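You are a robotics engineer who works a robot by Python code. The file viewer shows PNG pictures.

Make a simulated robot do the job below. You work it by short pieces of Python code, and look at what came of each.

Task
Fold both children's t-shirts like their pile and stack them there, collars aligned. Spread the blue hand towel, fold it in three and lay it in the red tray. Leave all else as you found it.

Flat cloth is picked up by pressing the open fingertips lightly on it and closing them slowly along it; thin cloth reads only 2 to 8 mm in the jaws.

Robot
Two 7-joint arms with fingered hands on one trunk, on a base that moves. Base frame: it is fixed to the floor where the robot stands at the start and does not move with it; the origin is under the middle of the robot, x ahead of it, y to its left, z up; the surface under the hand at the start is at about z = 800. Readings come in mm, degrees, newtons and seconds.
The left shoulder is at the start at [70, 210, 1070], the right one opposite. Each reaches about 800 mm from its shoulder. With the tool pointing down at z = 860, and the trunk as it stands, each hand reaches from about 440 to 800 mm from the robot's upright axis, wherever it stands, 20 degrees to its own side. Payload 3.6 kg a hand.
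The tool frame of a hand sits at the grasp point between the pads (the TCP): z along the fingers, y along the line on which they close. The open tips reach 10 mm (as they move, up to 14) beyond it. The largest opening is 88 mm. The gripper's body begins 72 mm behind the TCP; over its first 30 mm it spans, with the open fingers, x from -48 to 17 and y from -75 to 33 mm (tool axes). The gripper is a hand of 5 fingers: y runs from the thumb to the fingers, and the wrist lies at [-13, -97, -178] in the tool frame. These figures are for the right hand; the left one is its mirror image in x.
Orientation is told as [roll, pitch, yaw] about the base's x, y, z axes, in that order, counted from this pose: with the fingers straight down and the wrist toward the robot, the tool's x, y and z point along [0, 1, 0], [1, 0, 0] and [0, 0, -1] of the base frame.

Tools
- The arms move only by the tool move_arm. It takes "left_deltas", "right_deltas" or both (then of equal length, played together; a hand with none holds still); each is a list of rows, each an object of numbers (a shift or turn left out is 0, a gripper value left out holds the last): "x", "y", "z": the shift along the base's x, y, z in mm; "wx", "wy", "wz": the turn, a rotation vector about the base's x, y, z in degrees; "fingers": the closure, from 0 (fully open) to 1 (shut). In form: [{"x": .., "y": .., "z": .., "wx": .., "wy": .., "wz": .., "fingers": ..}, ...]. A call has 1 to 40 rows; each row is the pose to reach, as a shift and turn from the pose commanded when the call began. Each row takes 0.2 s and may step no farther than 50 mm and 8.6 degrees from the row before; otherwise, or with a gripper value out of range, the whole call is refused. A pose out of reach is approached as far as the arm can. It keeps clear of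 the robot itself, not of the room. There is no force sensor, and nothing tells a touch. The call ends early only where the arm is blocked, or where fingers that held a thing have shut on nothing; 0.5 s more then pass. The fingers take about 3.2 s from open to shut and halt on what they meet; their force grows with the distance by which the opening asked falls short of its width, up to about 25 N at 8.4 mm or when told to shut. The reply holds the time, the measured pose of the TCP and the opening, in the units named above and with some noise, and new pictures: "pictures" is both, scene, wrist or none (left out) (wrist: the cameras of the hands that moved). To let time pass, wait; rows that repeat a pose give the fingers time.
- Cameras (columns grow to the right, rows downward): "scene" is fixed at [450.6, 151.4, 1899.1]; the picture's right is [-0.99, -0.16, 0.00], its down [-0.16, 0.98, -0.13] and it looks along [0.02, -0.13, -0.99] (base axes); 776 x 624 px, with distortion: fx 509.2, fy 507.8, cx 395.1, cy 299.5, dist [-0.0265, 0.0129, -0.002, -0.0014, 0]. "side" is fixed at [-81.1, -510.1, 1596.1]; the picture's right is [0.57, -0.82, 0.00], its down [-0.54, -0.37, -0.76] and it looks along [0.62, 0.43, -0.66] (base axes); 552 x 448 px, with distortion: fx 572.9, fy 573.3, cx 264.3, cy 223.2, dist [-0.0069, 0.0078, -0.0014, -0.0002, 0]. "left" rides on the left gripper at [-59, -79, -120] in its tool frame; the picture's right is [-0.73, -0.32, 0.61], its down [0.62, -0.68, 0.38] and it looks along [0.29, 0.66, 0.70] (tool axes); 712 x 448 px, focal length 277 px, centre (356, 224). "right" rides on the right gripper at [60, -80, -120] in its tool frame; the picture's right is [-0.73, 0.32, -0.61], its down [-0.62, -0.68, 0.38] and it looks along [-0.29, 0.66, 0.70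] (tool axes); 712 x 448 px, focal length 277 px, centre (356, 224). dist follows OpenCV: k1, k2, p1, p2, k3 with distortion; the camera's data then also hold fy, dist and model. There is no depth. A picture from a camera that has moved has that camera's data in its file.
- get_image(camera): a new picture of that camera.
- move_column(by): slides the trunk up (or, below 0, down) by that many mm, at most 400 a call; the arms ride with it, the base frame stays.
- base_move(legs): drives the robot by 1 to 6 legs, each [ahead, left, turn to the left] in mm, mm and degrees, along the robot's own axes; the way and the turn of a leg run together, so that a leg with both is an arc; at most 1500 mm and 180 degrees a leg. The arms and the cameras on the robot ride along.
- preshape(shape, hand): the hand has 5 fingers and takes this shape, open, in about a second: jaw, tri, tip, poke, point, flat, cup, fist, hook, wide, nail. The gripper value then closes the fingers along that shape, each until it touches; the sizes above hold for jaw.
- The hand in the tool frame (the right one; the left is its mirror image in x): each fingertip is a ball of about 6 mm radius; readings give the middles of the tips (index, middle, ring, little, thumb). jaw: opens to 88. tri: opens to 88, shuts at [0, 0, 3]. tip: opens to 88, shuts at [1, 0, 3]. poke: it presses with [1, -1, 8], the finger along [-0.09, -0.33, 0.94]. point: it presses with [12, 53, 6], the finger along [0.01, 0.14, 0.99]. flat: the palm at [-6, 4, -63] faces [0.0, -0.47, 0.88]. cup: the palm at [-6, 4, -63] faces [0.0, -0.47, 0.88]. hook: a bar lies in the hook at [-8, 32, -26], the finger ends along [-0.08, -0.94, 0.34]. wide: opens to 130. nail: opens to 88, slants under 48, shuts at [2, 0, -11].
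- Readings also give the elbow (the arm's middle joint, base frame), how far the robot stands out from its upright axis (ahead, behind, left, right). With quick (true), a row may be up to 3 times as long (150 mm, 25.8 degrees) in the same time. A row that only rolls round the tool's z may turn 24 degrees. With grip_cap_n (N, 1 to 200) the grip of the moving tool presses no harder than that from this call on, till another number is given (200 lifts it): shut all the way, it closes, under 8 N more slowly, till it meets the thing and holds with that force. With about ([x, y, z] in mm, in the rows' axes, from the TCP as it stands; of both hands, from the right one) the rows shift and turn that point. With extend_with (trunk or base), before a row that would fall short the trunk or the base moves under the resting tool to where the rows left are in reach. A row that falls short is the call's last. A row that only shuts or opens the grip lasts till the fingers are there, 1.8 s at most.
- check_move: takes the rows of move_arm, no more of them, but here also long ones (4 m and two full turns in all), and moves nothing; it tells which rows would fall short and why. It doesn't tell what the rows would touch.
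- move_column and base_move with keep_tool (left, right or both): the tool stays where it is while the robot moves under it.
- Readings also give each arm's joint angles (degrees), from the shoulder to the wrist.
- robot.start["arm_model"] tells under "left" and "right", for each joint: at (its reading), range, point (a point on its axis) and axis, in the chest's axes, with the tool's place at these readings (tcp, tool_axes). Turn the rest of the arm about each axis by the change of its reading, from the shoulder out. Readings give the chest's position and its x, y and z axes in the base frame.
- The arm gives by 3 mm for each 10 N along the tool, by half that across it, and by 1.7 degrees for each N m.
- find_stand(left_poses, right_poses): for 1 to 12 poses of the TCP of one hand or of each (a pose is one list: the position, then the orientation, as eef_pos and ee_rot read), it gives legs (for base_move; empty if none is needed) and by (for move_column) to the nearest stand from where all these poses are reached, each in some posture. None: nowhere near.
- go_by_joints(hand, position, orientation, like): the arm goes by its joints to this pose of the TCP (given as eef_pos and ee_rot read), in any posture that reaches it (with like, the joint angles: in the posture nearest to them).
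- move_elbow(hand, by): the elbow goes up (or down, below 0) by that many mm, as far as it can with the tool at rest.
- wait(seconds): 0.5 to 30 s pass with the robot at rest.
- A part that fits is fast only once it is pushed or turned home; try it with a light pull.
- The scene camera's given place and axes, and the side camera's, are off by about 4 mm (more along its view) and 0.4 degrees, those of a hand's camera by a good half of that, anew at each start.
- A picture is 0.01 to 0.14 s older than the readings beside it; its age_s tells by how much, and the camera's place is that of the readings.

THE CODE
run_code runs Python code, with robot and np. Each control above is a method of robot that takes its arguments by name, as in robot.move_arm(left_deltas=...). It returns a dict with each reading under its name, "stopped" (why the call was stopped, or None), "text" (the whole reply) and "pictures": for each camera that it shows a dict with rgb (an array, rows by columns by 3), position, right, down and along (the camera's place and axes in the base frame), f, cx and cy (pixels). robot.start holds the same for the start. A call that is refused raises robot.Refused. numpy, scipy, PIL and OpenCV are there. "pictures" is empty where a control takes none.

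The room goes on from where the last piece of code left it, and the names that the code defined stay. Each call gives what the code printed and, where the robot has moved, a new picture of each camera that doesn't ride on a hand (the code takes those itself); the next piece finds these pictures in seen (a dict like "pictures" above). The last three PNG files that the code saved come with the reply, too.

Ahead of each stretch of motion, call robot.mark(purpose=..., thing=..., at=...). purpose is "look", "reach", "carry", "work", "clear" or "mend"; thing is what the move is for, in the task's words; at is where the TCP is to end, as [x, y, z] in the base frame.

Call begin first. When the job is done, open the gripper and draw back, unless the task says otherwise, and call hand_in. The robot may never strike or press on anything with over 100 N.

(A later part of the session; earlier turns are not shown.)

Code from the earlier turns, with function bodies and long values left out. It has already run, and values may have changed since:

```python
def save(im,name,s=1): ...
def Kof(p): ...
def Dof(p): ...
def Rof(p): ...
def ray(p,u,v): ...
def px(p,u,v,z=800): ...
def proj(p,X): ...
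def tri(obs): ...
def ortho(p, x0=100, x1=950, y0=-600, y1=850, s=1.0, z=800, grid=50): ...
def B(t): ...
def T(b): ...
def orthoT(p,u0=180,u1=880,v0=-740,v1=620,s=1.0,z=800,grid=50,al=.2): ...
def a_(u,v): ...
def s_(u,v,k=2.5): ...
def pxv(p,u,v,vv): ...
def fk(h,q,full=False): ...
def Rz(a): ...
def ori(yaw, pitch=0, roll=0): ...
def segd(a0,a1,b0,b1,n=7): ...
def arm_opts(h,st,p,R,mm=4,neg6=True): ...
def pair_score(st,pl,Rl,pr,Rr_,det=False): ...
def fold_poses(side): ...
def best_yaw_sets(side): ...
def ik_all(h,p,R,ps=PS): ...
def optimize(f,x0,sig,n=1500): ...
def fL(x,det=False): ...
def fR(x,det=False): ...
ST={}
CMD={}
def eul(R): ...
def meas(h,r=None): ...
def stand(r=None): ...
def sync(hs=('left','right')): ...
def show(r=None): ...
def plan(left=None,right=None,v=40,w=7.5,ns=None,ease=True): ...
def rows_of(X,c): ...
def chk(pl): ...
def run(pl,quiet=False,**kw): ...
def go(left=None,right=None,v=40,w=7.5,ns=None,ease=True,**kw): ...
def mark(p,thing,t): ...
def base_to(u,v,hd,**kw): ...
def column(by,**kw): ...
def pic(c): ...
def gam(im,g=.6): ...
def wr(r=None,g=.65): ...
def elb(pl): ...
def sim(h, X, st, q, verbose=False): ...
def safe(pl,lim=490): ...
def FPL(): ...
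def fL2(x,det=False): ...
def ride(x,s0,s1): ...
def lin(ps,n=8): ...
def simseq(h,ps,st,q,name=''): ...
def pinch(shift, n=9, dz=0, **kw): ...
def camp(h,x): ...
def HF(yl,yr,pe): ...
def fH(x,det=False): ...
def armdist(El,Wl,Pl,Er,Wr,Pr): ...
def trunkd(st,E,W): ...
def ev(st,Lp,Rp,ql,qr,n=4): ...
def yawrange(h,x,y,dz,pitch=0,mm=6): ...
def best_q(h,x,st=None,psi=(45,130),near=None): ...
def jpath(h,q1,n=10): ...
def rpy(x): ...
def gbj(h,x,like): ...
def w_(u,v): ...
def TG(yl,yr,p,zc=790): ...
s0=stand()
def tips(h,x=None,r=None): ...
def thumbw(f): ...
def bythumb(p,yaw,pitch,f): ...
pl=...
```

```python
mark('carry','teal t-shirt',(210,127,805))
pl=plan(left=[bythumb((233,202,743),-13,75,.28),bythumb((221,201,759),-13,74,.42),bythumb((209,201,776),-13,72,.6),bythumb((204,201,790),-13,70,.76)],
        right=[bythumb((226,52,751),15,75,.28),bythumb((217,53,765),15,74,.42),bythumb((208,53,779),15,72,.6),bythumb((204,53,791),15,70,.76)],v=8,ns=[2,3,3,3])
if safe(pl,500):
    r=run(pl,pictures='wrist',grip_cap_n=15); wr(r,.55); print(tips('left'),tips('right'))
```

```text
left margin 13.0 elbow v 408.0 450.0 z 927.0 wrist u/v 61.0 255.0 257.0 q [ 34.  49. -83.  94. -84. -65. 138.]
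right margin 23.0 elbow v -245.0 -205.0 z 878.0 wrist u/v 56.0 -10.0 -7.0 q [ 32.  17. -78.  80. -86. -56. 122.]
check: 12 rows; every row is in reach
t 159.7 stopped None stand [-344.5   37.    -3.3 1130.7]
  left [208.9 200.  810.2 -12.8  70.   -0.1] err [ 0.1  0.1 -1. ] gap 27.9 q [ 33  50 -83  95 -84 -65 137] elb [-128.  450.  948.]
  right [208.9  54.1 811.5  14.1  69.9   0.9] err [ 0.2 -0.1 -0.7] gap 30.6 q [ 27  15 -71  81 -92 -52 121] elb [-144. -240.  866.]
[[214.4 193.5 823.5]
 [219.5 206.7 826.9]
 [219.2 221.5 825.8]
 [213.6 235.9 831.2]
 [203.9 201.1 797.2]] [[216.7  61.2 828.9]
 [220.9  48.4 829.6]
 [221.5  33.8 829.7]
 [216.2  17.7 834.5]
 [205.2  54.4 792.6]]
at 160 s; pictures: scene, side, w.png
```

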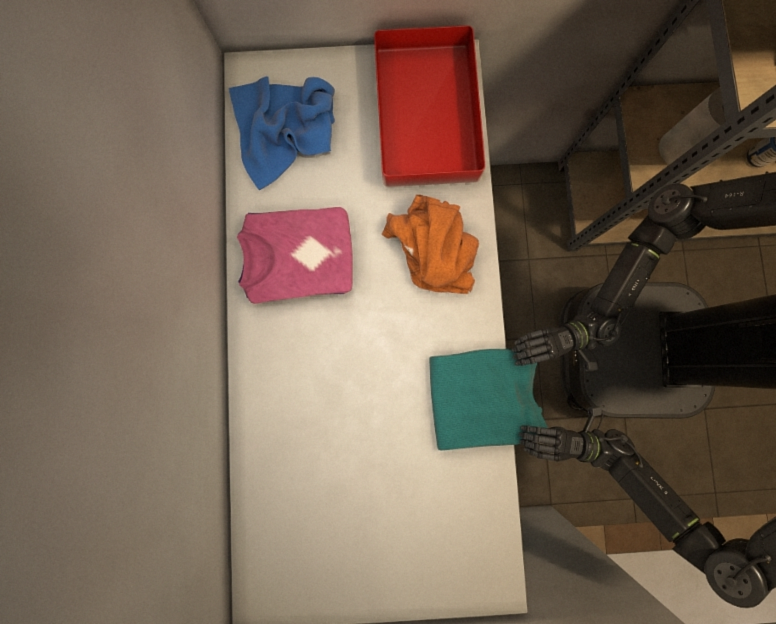

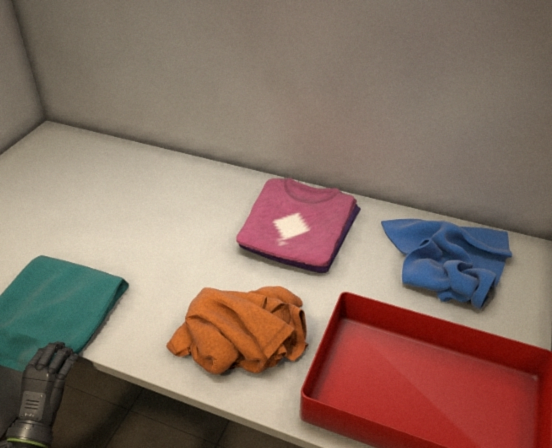

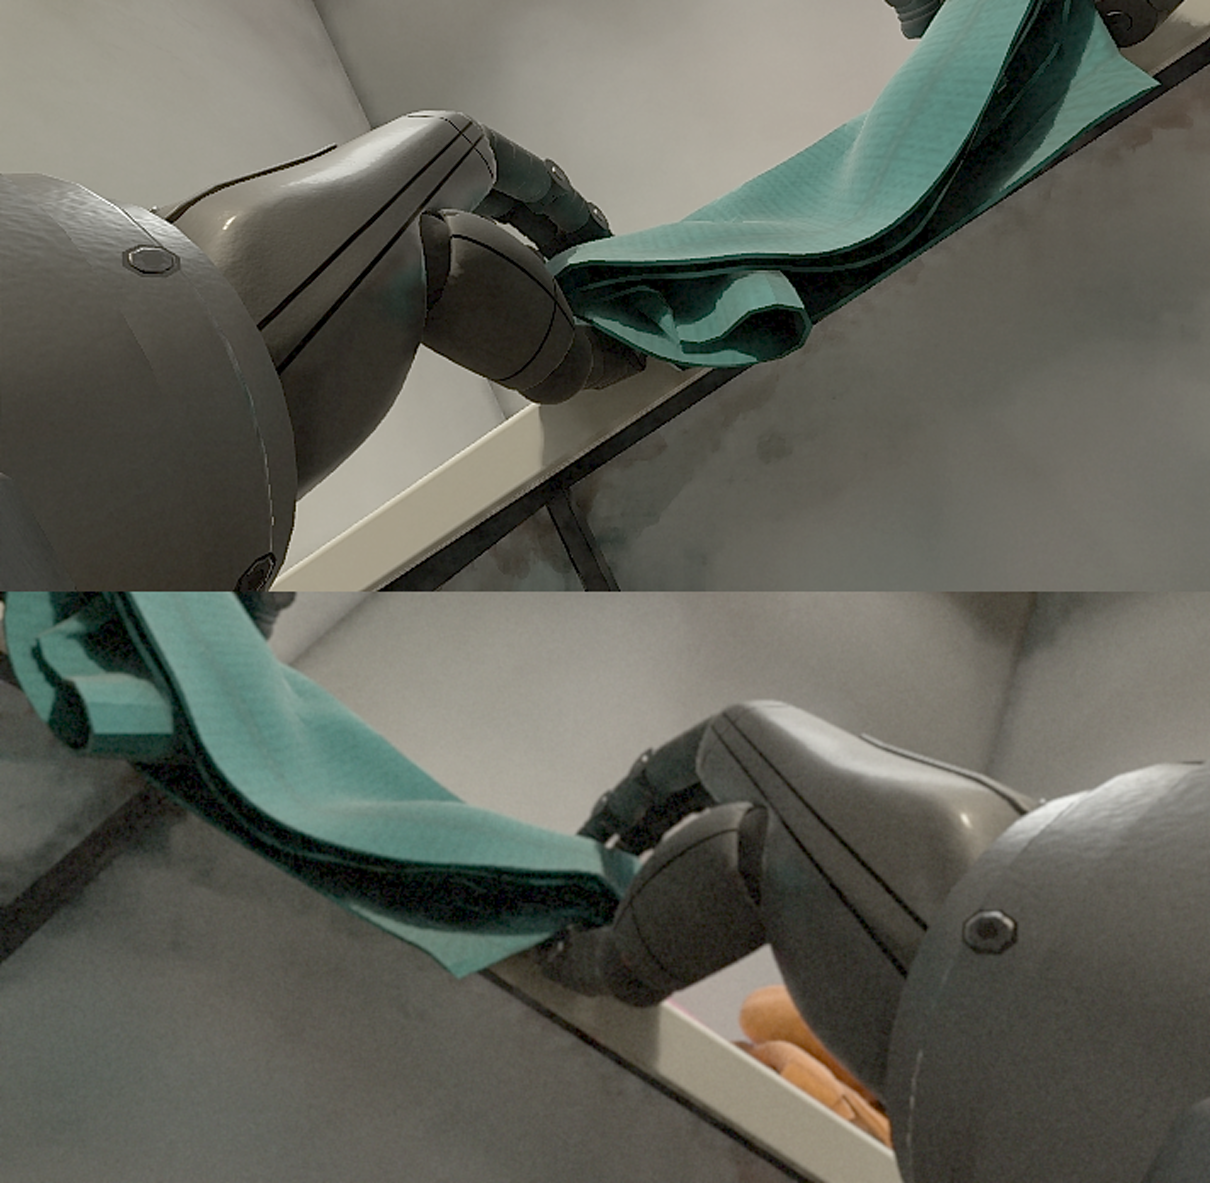

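```python
cl,cr=CMD['left'].copy(),CMD['right'].copy()
cl[6]=cr[6]=1; cl[2]-=3; cr[2]-=3; cl[0]-=3; cr[0]+=1
r=go(left=[cl,cl],right=[cr,cr],ns=[4,2],ease=False,pictures='wrist',grip_cap_n=15); print(r['left_fingertips'],r['right_fingertips'])
pl=plan(left=[(215,200,860,-13,60,0,1),(245,200,950,-14,42,0,1),(262,200,1040,-15,25,0,1)],right=[(217,54,860,15,60,0,1),(245,54,950,15,42,0,1),(262,54,1040,15,25,0,1)],v=25)
if safe(pl,500) and min(r['left_finger_gap'],r['right_finger_gap'])>2:
    mark('carry','teal t-shirt',(262,127,1040))
    r=run(pl,pictures='wrist'); wr(r,.6)
```

```text
t 163.1 stopped None stand [-344.5   37.    -3.3 1130.7]
  left [205.7 200.  807.6 -12.8  70.    0. ] err [-0.   0.1 -0.6] gap 0.0 q [ 32  50 -83  95 -85 -66 137] elb [-129.  450.  947.]
  right [209.1  54.2 809.   14.1  69.9   0.8] err [-0.6 -0.1 -0.2] gap 6.6 q [ 28  15 -71  80 -92 -52 122] elb [-143. -239.  866.]
[[-7.0, 4.6, 4.2], [10.1, 6.5, 4.3], [23.0, -0.9, 0.8], [35.4, 0.3, -9.8], [-0.5, -10.2, 4.3]] [[4.6, 8.8, 3.3], [-9.3, 10.1, 3.6], [-23.1, 3.6, 1.6], [-36.5, 4.8, -10.2], [0.9, -8.8, 0.7]]
left margin 18.0 elbow v 458.0 497.0 z 956.0 wrist u/v 108.0 254.0 259.0 q [ 95.  60. -91. 114.  44. -51.  60.]
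right margin 1.0 elbow v -263.0 -221.0 z 872.0 wrist u/v 108.0 -11.0 -0.0 q [ 63.  10. -51.  98.  18. -80.  42.]
check: 11 rows; every row is in reach
at 163 s; pictures: scene, side
```

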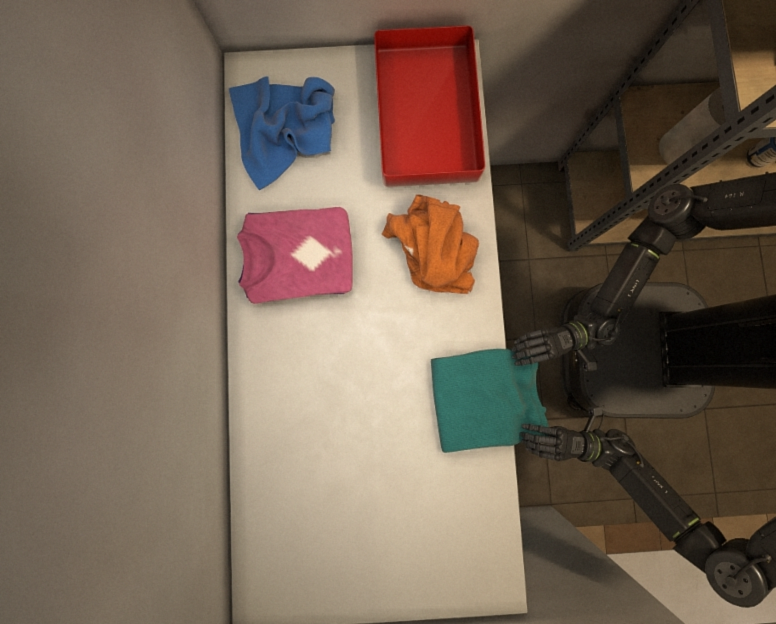

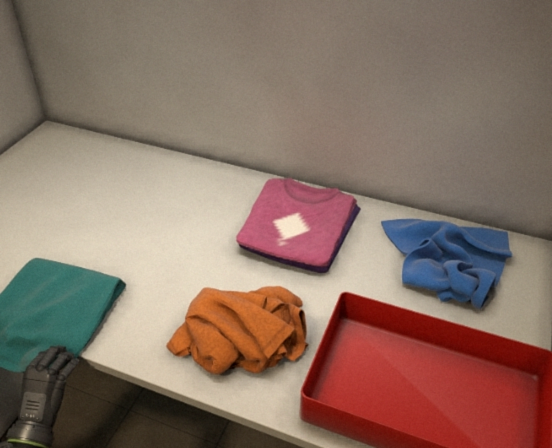

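```python
l1,r1=pic('left'),pic('right')
save(gam(l1['rgb'][:380,260:712],.5),'a.png',2.6); save(gam(r1['rgb'][:380,0:452],.5),'b.png',2.6)
```

```text
at 163 s; pictures: a.png, b.png
```

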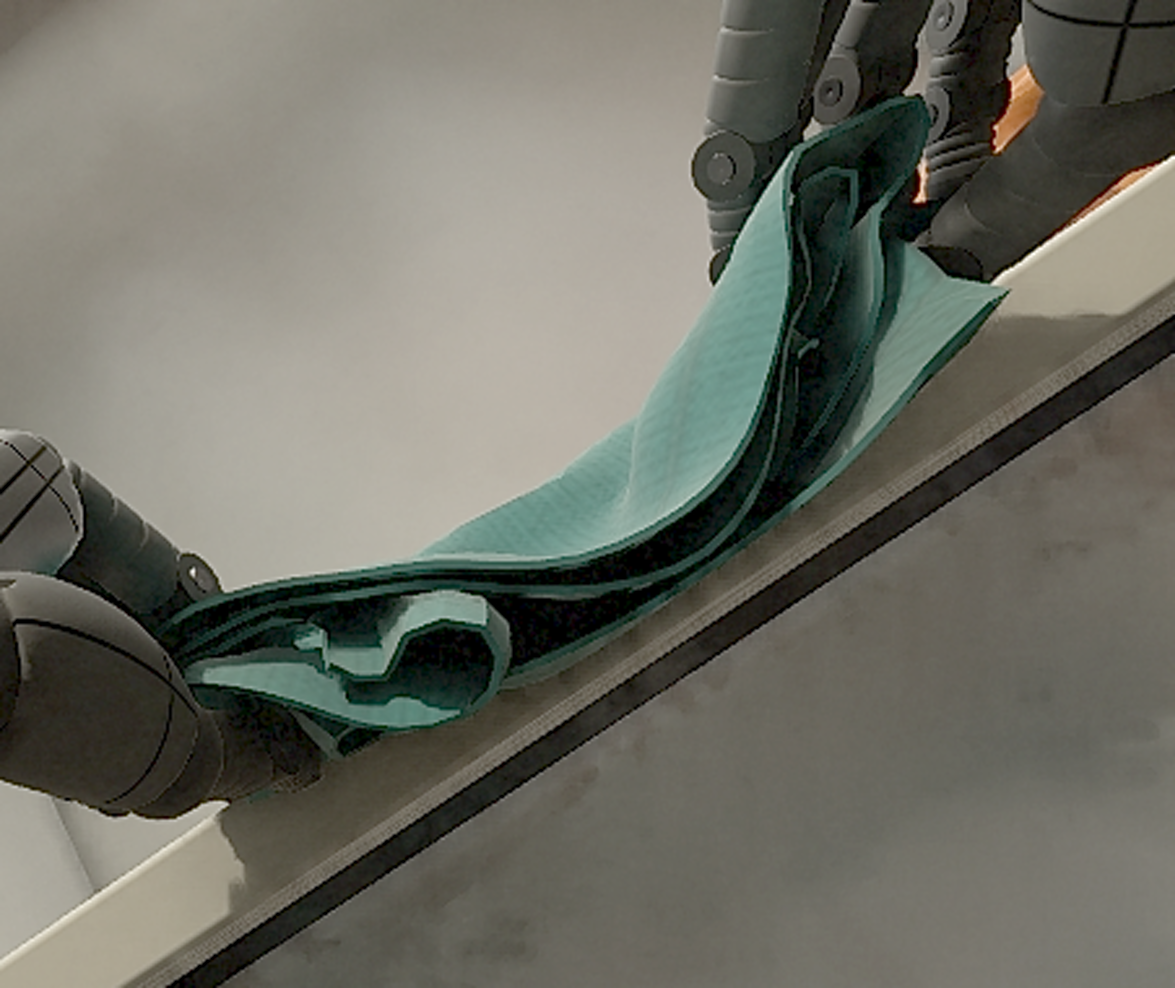

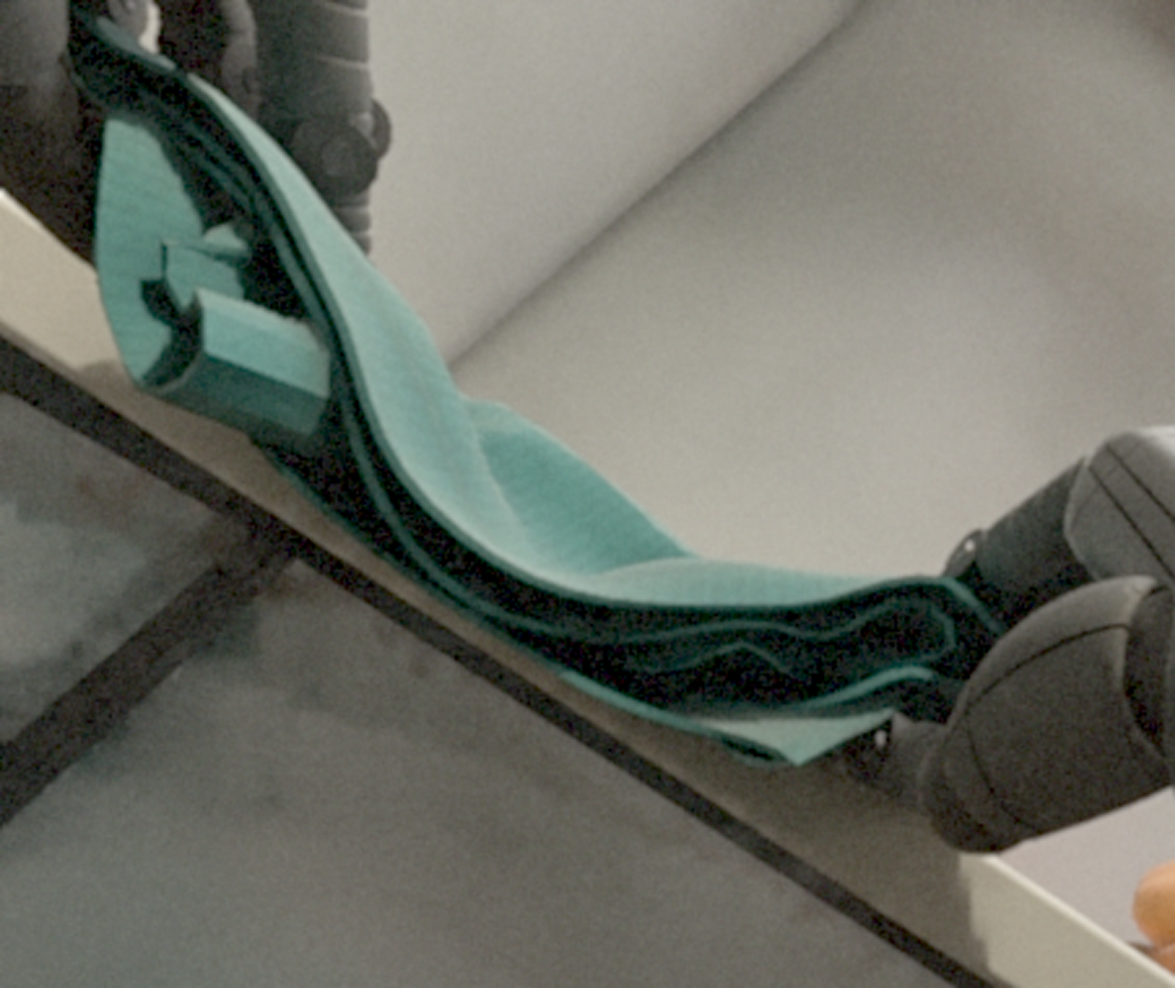

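```python
mark('carry','teal t-shirt',(262,127,1040))
r=go(left=[(218,200,870,-13,62,0,1)],right=[(220,54,870,15,62,0,1)],v=20,pictures='wrist')
l1,r1=r['pictures']['left'],r['pictures']['right']
save(gam(l1['rgb'][:,260:712],.5),'a.png',2.4); save(gam(r1['rgb'][:,0:452],.5),'b.png',2.4)
```

```text
t 164.9 stopped None stand [-344.5   37.    -3.3 1130.2]
  left [217.9 200.4 868.9 -13.3  62.    0.4] err [-0.1  0.4 -1.1] gap 0.0 q [ 39  58 -80 111 -66 -56 123] elb [-127.  479.  988.]
  right [219.6  54.1 869.5  14.6  61.8   0.7] err [-0.4  0.1 -0.5] gap 5.7 q [ 28  17 -64  97 -66 -44  94] elb [-139. -253.  872.]
at 165 s; pictures: scene, side, a.png, b.png
```

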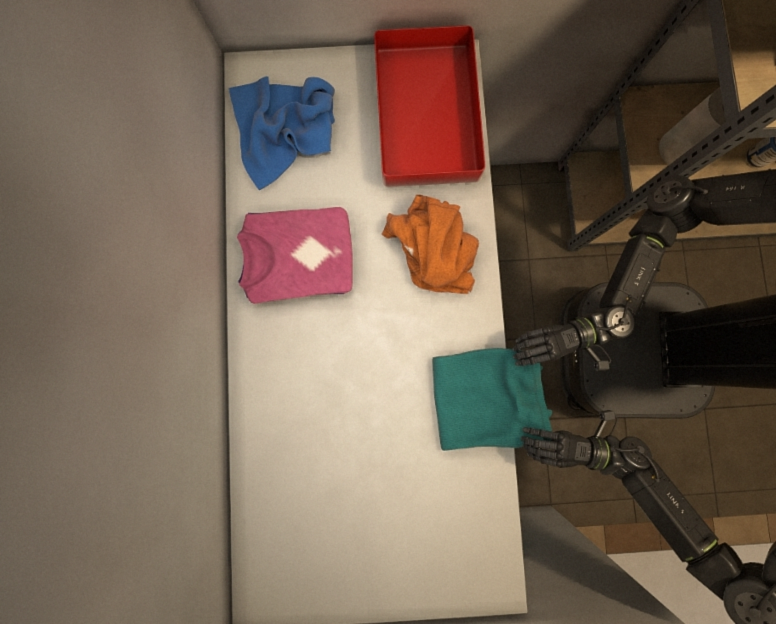

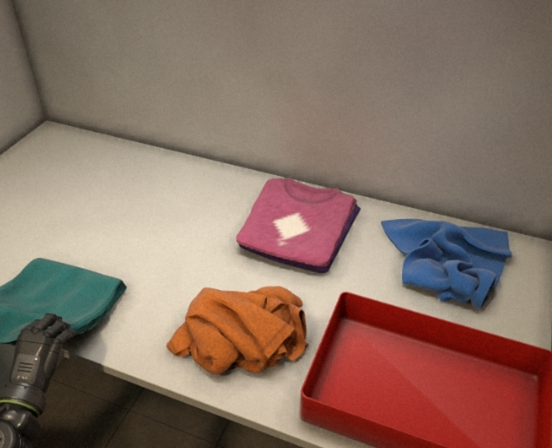

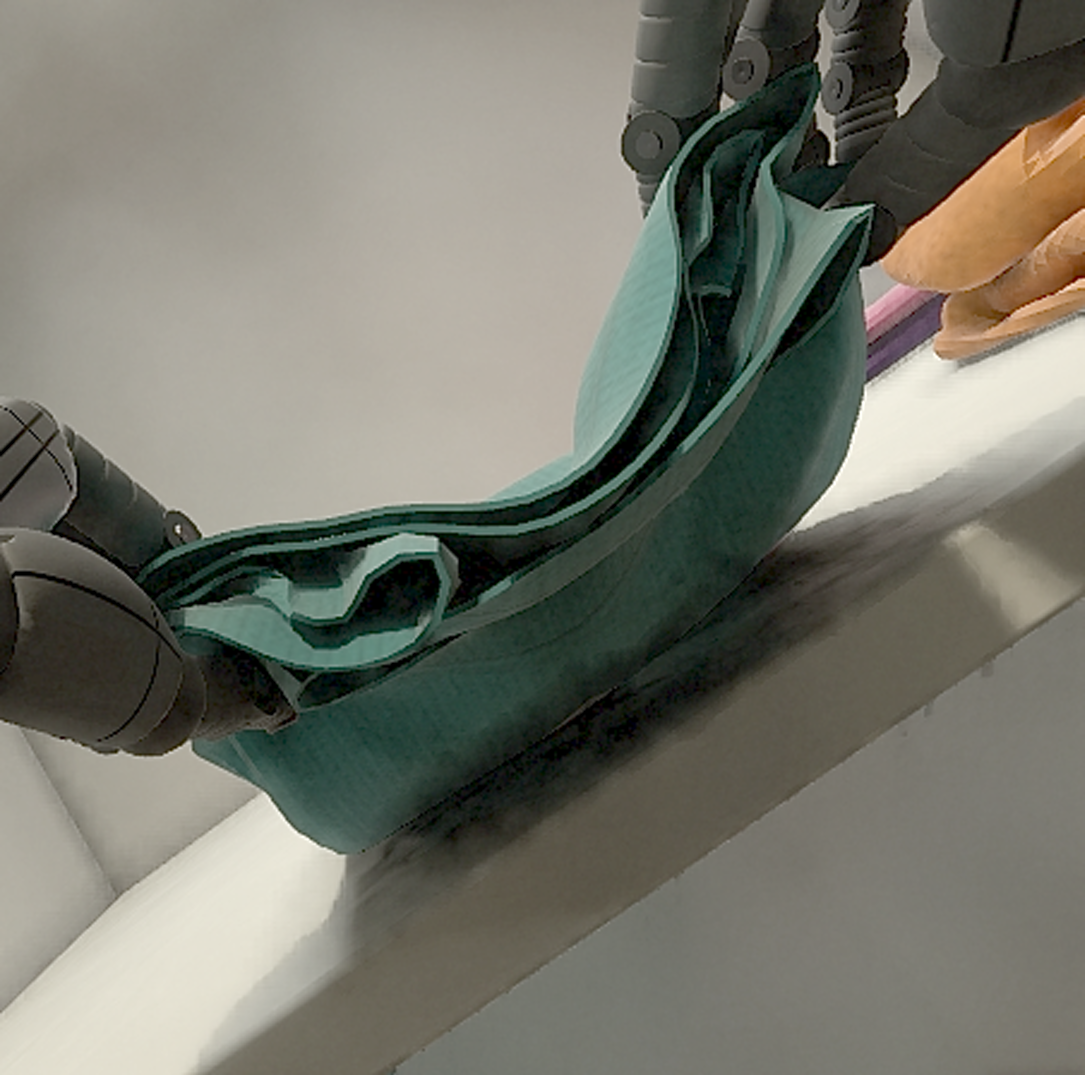

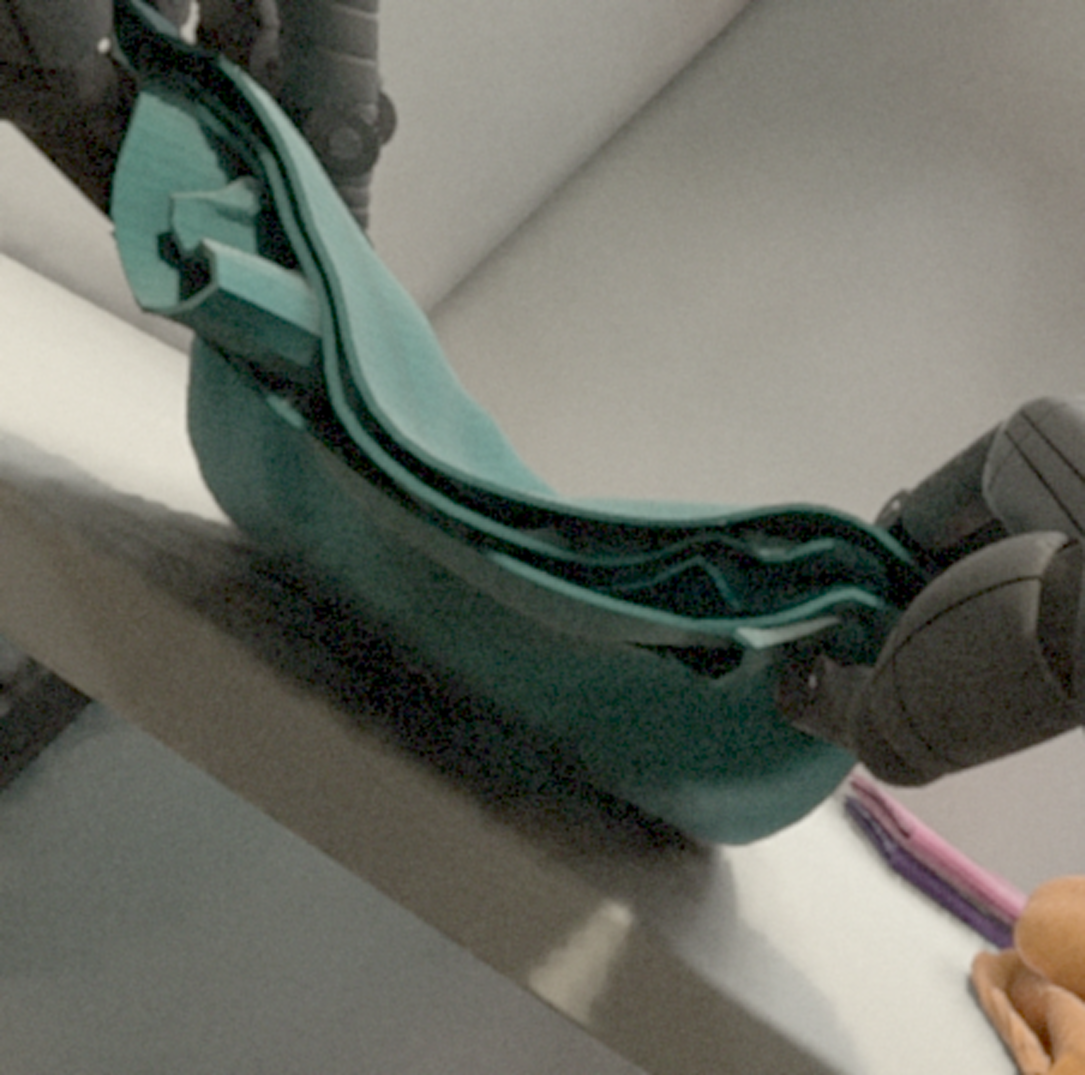

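```python
pl=plan(left=[(245,200,950,-14,46,0,1),(262,199,1045,-15,32,0,1)],right=[(246,54,950,15,46,0,1),(262,54,1045,15,32,0,1)],v=25)
if safe(pl,500):
    r=run(pl,pictures='wrist')
    l1,r1=r['pictures']['left'],r['pictures']['right']
    save(gam(l1['rgb'][:,260:712],.5),'a.png',2); save(gam(r1['rgb'][:,0:452],.5),'b.png',2)
```

```text
left margin 23.0 elbow v 483.0 497.0 z 1001.0 wrist u/v 95.0 257.0 260.0 q [ 93.  62. -90. 117.  32. -48.  68.]
right margin 6.0 elbow v -262.0 -229.0 z 875.0 wrist u/v 95.0 -11.0 -4.0 q [ 60.  11. -52. 102.  11. -75.  44.]
check: 9 rows; every row is in reach
t 168.4 stopped None stand [-344.5   37.    -3.3 1130.4]
  left [ 262.7  198.1 1043.7  -14.9   31.9   -0.1] err [ 0.7 -0.9 -1.3] gap 0.0 q [ 83  62 -79 119  32 -51  64] elb [ -80.  490. 1116.]
  right [ 261.5   54.4 1044.4   14.7   31.8    0.1] err [-0.5  0.4 -0.6] gap 5.5 q [ 62  12 -55 103  12 -76  48] elb [ -13. -238. 1005.]
at 169 s; pictures: scene, side, a.png, b.png
```

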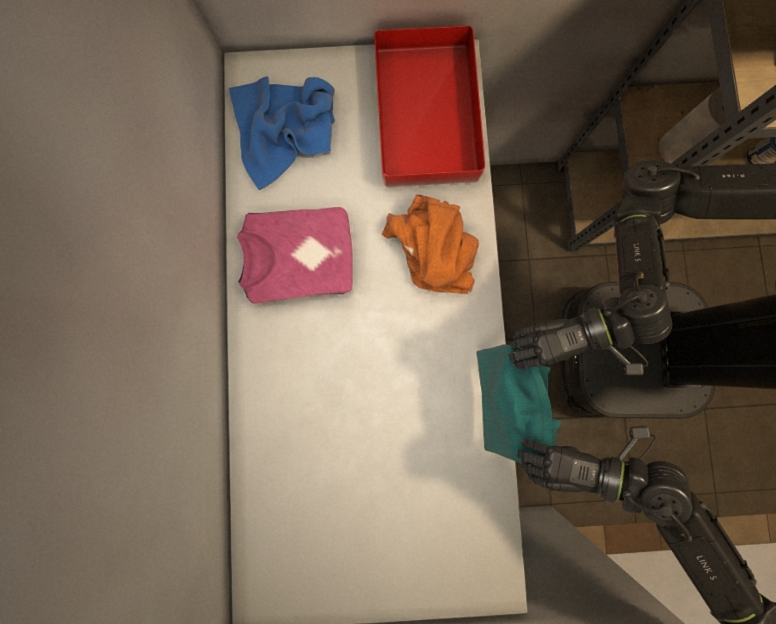

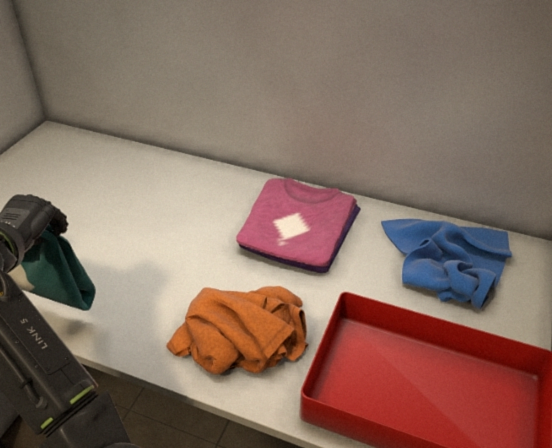

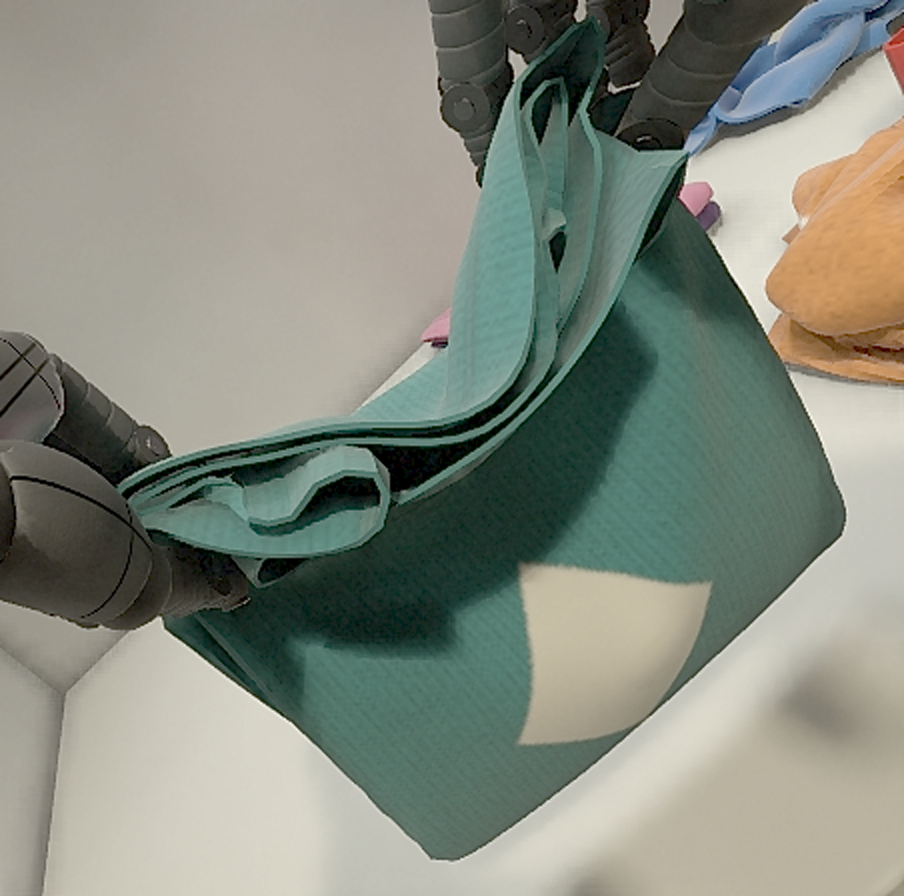

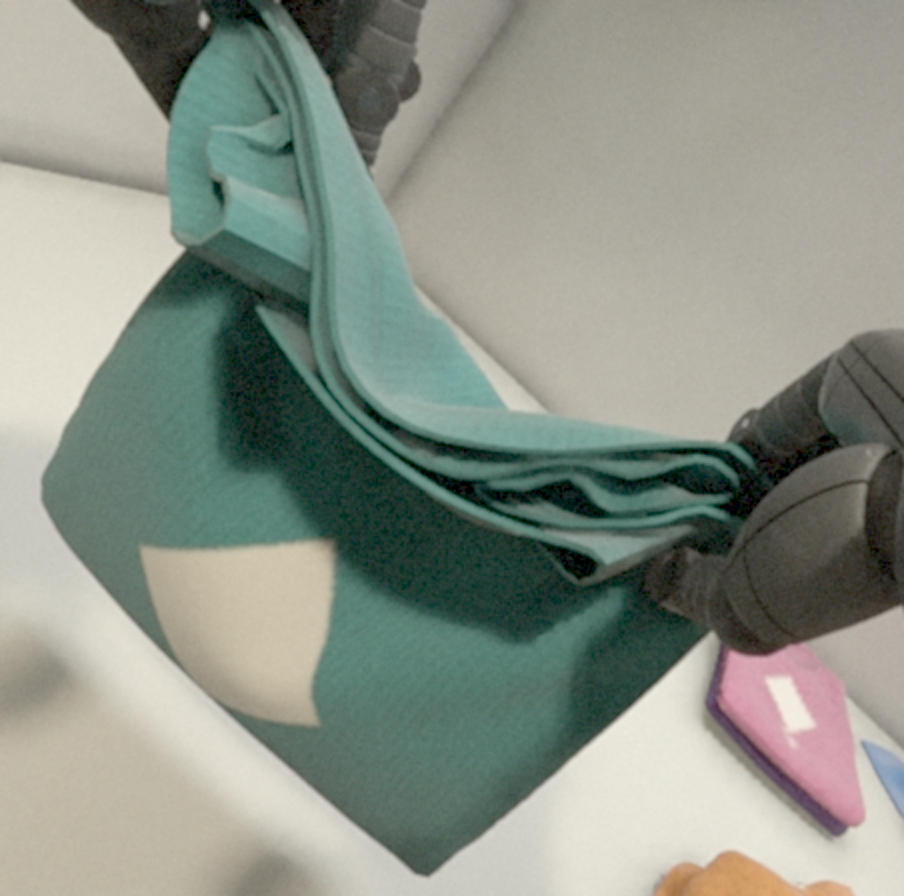

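```python
def la_(u,v,k=2): return (260+(u+.5)/k-.5,(v+.5)/k-.5)
def ra_(u,v,k=2): return ((u+.5)/k-.5,(v+.5)/k-.5)
for n,a,b in (('botL',(445,860),(42,492)),('botR',(845,525),(425,875)),('printTop',(520,564),(334,540)),('neckR',(688,152),(582,583)),('printL',(519,744),(139,547))):
    X,e=tri([(l1,*la_(*a)),(r1,*ra_(*b))]); print(n,T(X).round(),e)
s0=stand()
for st in ((60,-100,-3.3,1130),(60,-100,-10,1130),(60,-100,-10,1180),(60,-100,-10,1090)):
    def path(h,v,y): return [ride(CMD[h],s0,st),(560,v,1050,y,20,0),(590,v,1010,y,10,0),(690,v,930,y,5,0),(752,v,855,y,8,0),(810,v,860,y,25,0)]
    e=ev(st,path('left',-124,-15),path('right',-270,15),ST['r']['left_joint angles'],ST['r']['right_joint angles']); print(st,e and (e[1],e[2].round(),e[3].round()))
```

```text
botL [264. 219. 898.] [1.2, 1.2]
botR [270.  36. 877.] [2.2, 2.2]
printTop [262. 134. 967.] [2.3, 2.3]
neckR [ 214.   74. 1049.] [5.2, 5.2]
printL [251. 173. 928.] [2.5, 2.5]
(60, -100, -3.3, 1130) ({'ml': 1, 'mr': 1, 'wall': 81, 'arm': 123, 'trunk': 167, 'low': 114}, array([  81.,    9., -106.,   50.,   28.,  -29.,   79.]), array([ 64.,  22., -65.,  53.,  45., -26.,  19.]))
(60, -100, -10, 1130) ({'ml': 0, 'mr': 1, 'wall': 90, 'arm': 123, 'trunk': 156, 'low': 117}, array([  85.,   20., -112.,   63.,   23.,  -34.,   90.]), array([ 68.,   8., -68.,  37.,  59., -22.,   4.]))
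(60, -100, -10, 1180) ({'ml': 0, 'mr': 3, 'wall': 85, 'arm': 123, 'trunk': 161, 'low': 159}, array([  73.,   19., -100.,   55.,   14.,  -31.,   85.]), array([ 66.,  -2., -58.,  16.,  82., -16., -33.]))
(60, -100, -10, 1090) ({'ml': 1, 'mr': 0, 'wall': 88, 'arm': 123, 'trunk': 153, 'low': 81}, array([  89.,   22., -111.,   67.,   29.,  -36.,   85.]), array([ 73.,  11., -74.,  44.,  58., -25.,  13.]))
at 169 s; pictures: none, as the robot has not moved
```

```python
sd,sc=pic('side'),pic('scene')
print(pxv(sd,88,310,36).round(),pxv(sd,95,293,36).round())
save(gam(sd['rgb'][170:340,0:170]),'a.png',5)
mark('carry','teal t-shirt',(560,-197,1050))
column(25)
base_to(58,-100,-6)
save(orthoT(pic('scene'),450,880,-400,150,2,z=835),'b.png')
```

```text
[287.  36. 851.] [312.  36. 868.]
t 170.8 stopped None stand [-344.5   37.    -3.3 1154.3]
  left [ 262.9  198.5 1068.2  -14.9   31.9   -0.1] err [0. 0. 0.] gap 0.0 q [ 84  62 -80 119  32 -51  64] elb [ -80.  490. 1143.]
  right [ 261.7   54.7 1068.6   14.7   31.8    0.1] err [0. 0. 0.] gap 5.5 q [ 63  13 -55 103  12 -76  48] elb [ -13. -239. 1030.]
t 174.4 stopped None stand [  48.8  -98.    -5.4 1154.2]
  left [ 663.6   39.8 1068.1  -17.    31.9   -0.1] err [0. 0. 0.] gap 0.0 q [ 84  62 -80 119  32 -51  64] elb [ 332.  344. 1143.]
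  right [ 657.3 -103.8 1068.5   12.6   31.8    0.1] err [0. 0. 0.] gap 5.5 q [ 63  13 -55 103  13 -76  48] elb [ 371. -386. 1030.]
at 175 s; pictures: scene, side, a.png, b.png
```

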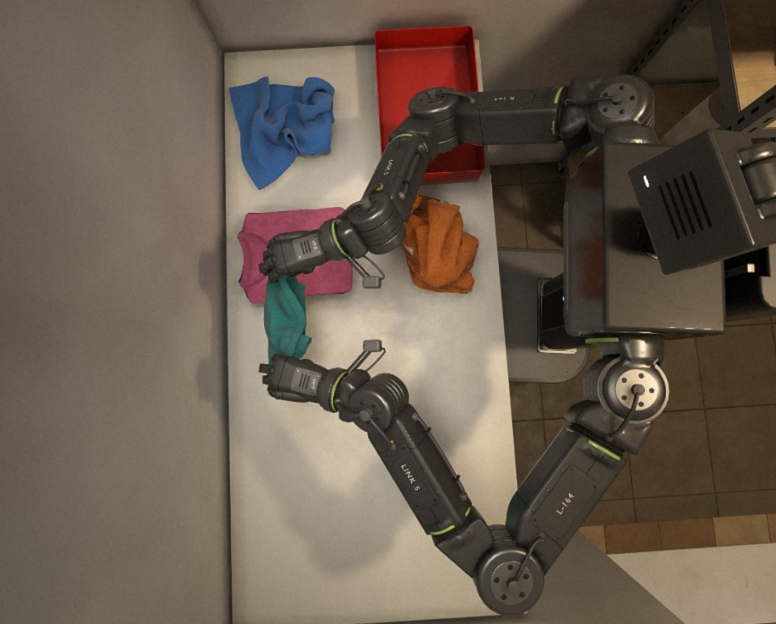

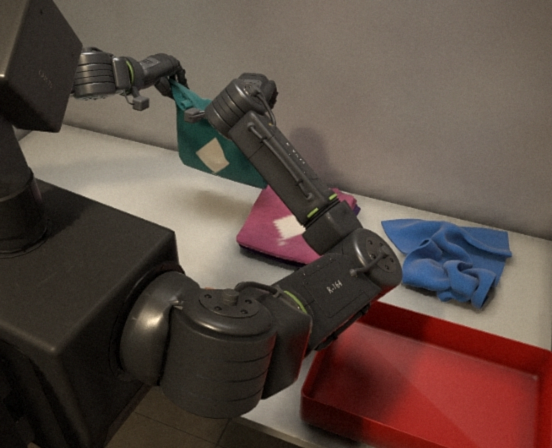

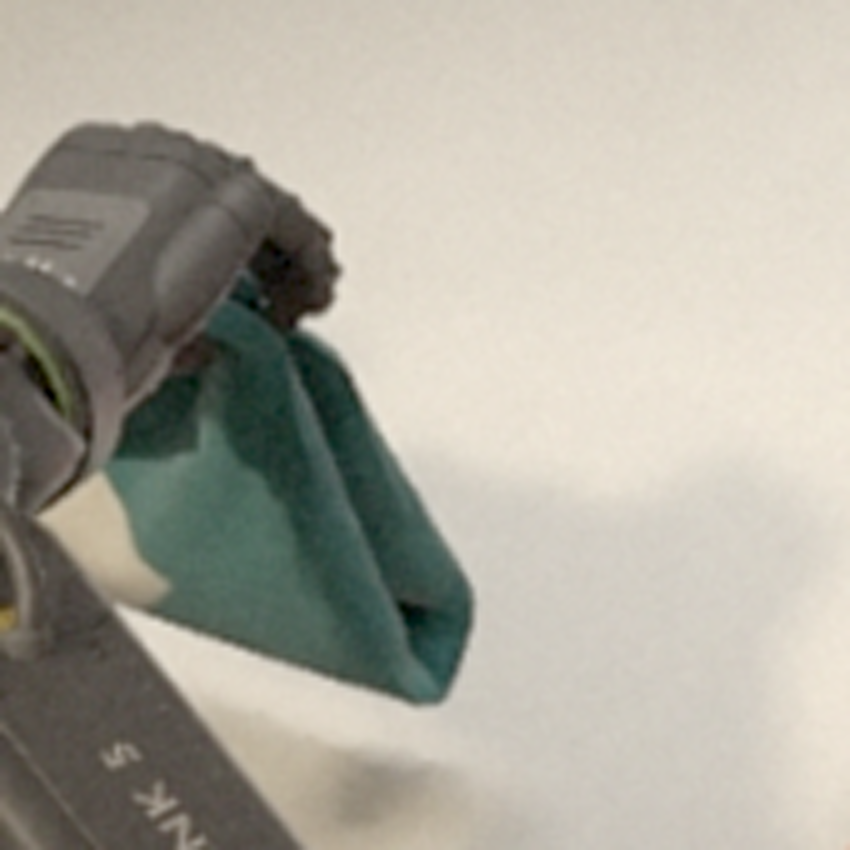

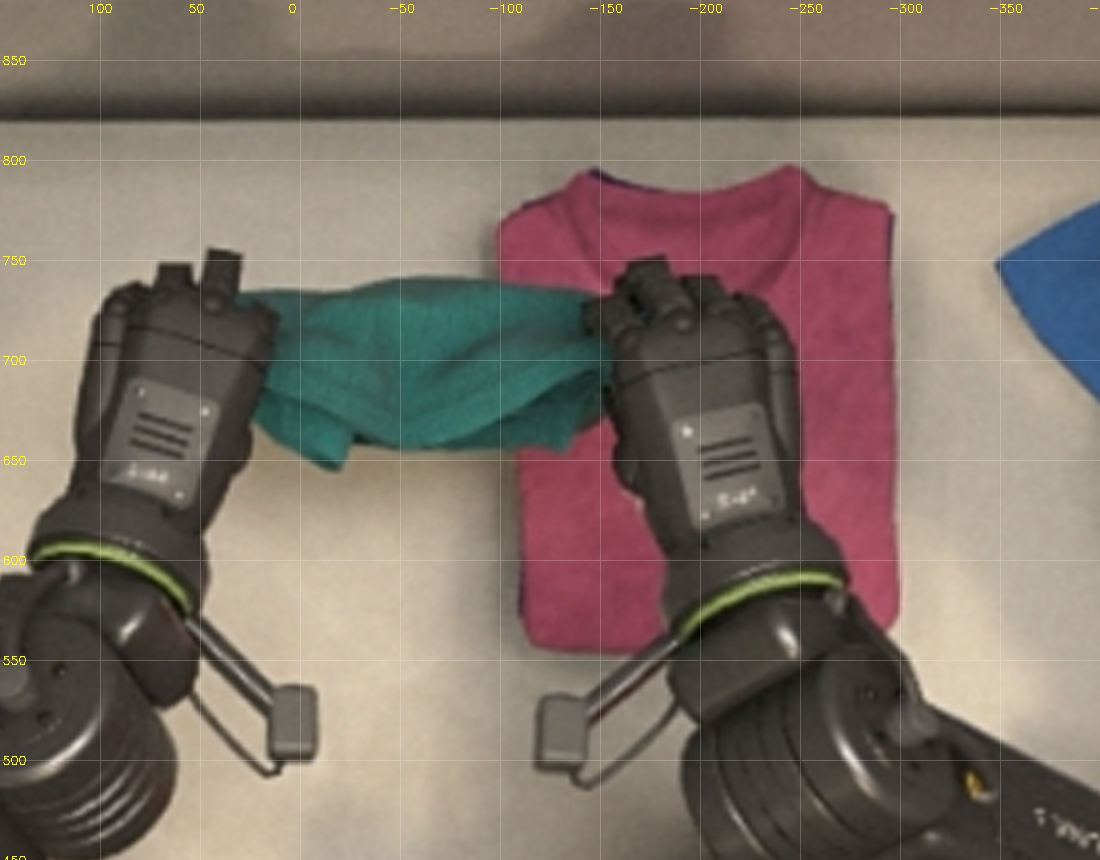

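```python
pl=plan(left=[(600,-60,1066,-16,30,0,1),(535,-124,1045,-15,28,0,1)],right=[(598,-204,1066,14,30,0,1),(535,-269,1045,15,28,0,1)],v=25)
if safe(pl,500):
    r=run(pl,pictures='wrist')
    l1,r1=r['pictures']['left'],r['pictures']['right']
    save(gam(l1['rgb'][:,260:712],.5),'a.png',2); save(gam(r1['rgb'][:,0:452],.5),'b.png',2)
```

```text
left margin 0.0 elbow v 203.0 338.0 z 1136.0 wrist u/v 494.0 -68.0 92.0 q [ 115.   29. -113.  132.   32.  -79.  109.]
right margin 4.0 elbow v -549.0 -398.0 z 1008.0 wrist u/v 484.0 -325.0 -166.0 q [ 46.  50. -39. 136.  32. -72.  46.]
check: 10 rows; every row is in reach
t 180.5 stopped None stand [  48.9  -98.    -5.4 1153.7]
  left [ 533.8 -124.3 1045.6  -14.9   28.1   -0.1] err [-1.2 -0.3  0.6] gap 0.0 q [ 114   30 -112  134   32  -81  109] elb [ 412.  205. 1257.]
  right [ 534.1 -269.9 1045.9   15.2   27.8    0.1] err [-0.9 -0.9  0.9] gap 5.5 q [ 54  54 -49 137  33 -70  53] elb [ 245. -568. 1054.]
at 181 s; pictures: scene, side, a.png, b.png
```

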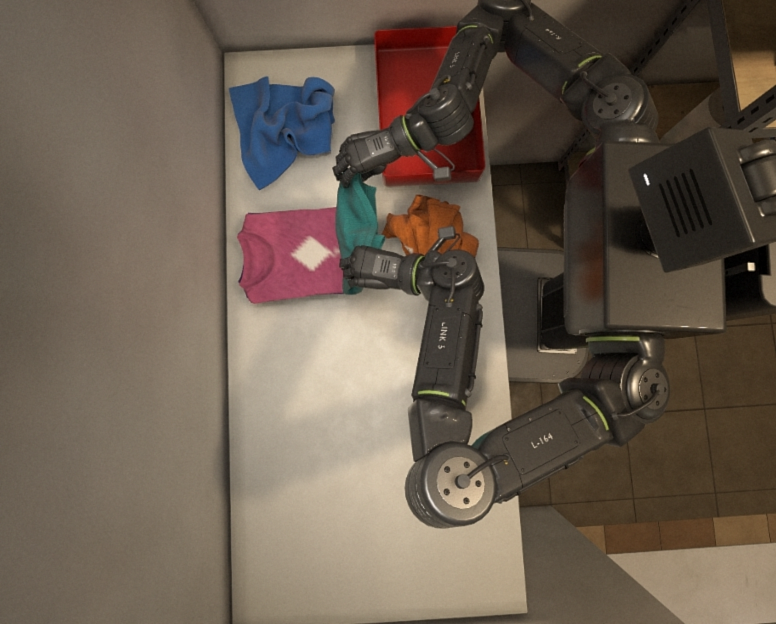

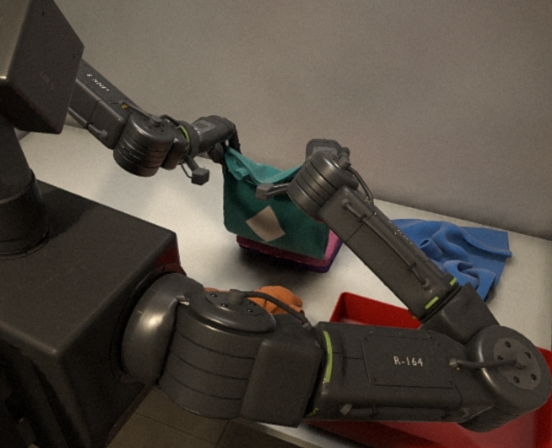

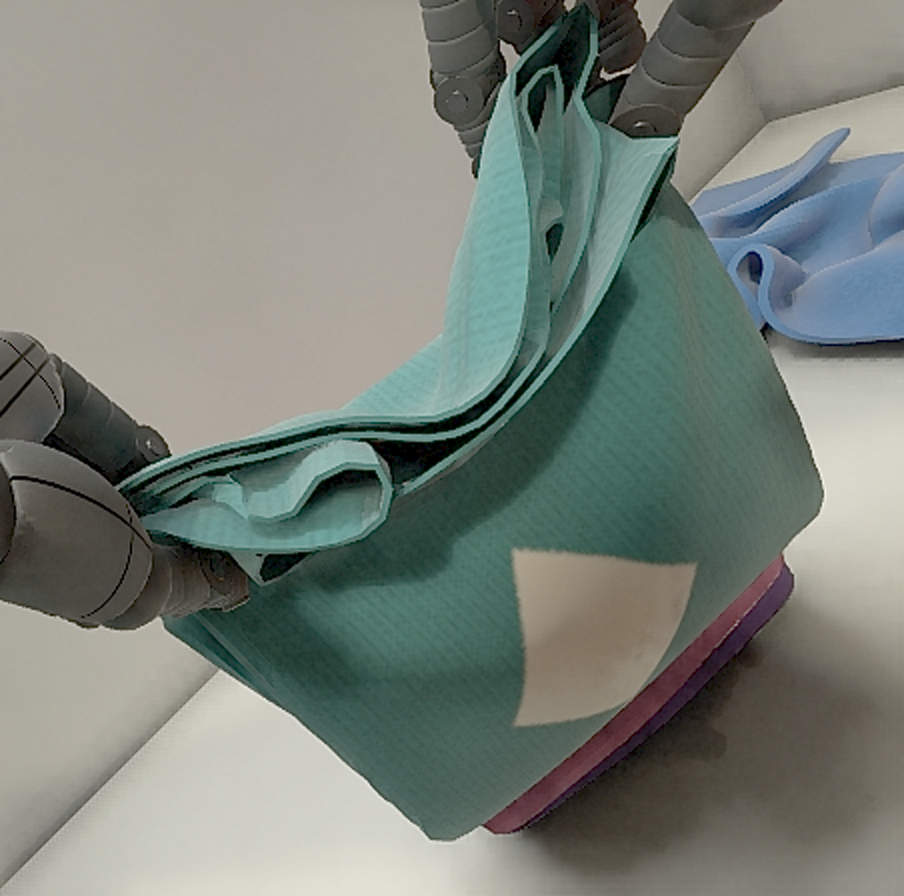

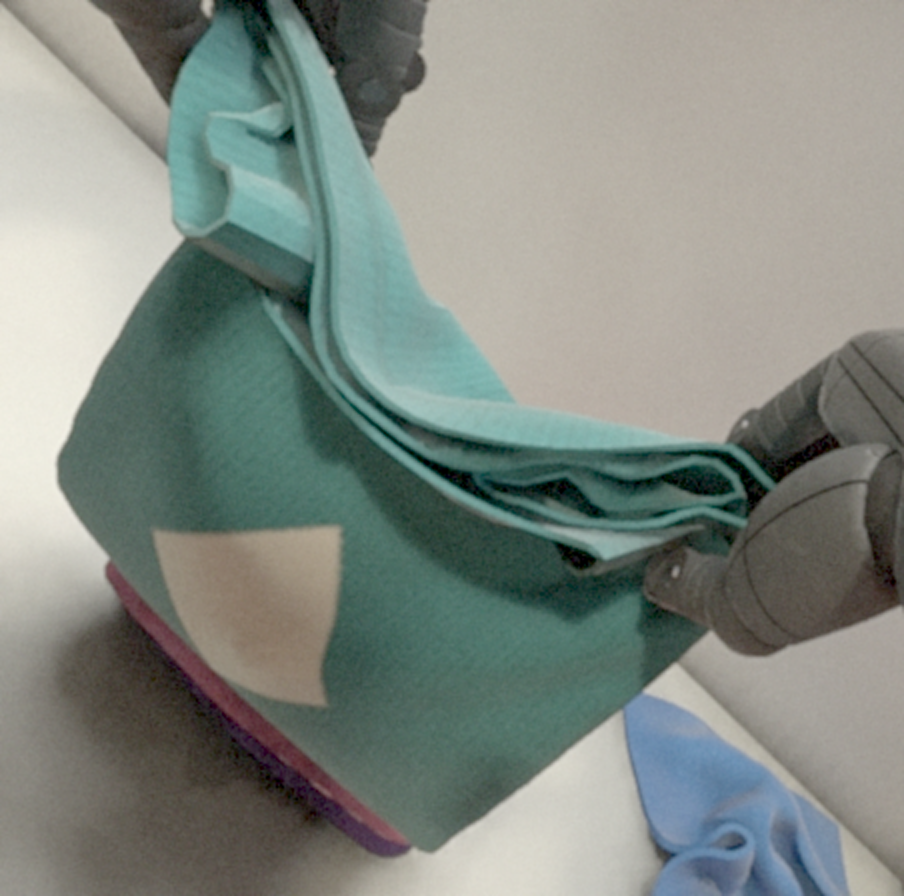

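```python
way=[(541,1024,27),(588,1006,22),(655,965,16),(708,905,12),(728,872,10)]
pl=plan(left=[(u,-124,z,-15,p,0,1) for u,z,p in way],right=[(u,-269,z,15,p,0,1) for u,z,p in way],v=18)
if safe(pl,500):
    mark('carry','teal t-shirt',(740,-197,858))
    r=run(pl,pictures='wrist'); wr(r,.6); save(orthoT(pic('scene'),500,880,-380,-20,2.8,z=848,grid=25),'a.png')
```

```text
left margin 2.0 elbow v 131.0 202.0 z 1148.0 wrist u/v 609.0 -79.0 -68.0 q [  92.   15. -118.   70.   50.  -39.   76.]
right margin 9.0 elbow v -561.0 -445.0 z 1033.0 wrist u/v 609.0 -325.0 -314.0 q [ 63.  25. -65.  68.  46. -47.  23.]
check: 16 rows; every row is in reach
t 184.4 stopped None stand [  48.9  -98.    -5.4 1153.9]
  left [ 727.  -123.8  872.9  -14.9   10.    -0.1] err [-1.   0.2  0.9] gap 0.0 q [  95   15 -122   74   49  -38   82] elb [ 446.  130. 1164.]
  right [ 727.  -269.   872.5   15.1   10.2    0. ] err [-1.   0.   0.5] gap 5.5 q [ 60  25 -60  71  43 -50  22] elb [ 344. -448. 1023.]
at 186 s; pictures: scene, side, w.png, a.png
```

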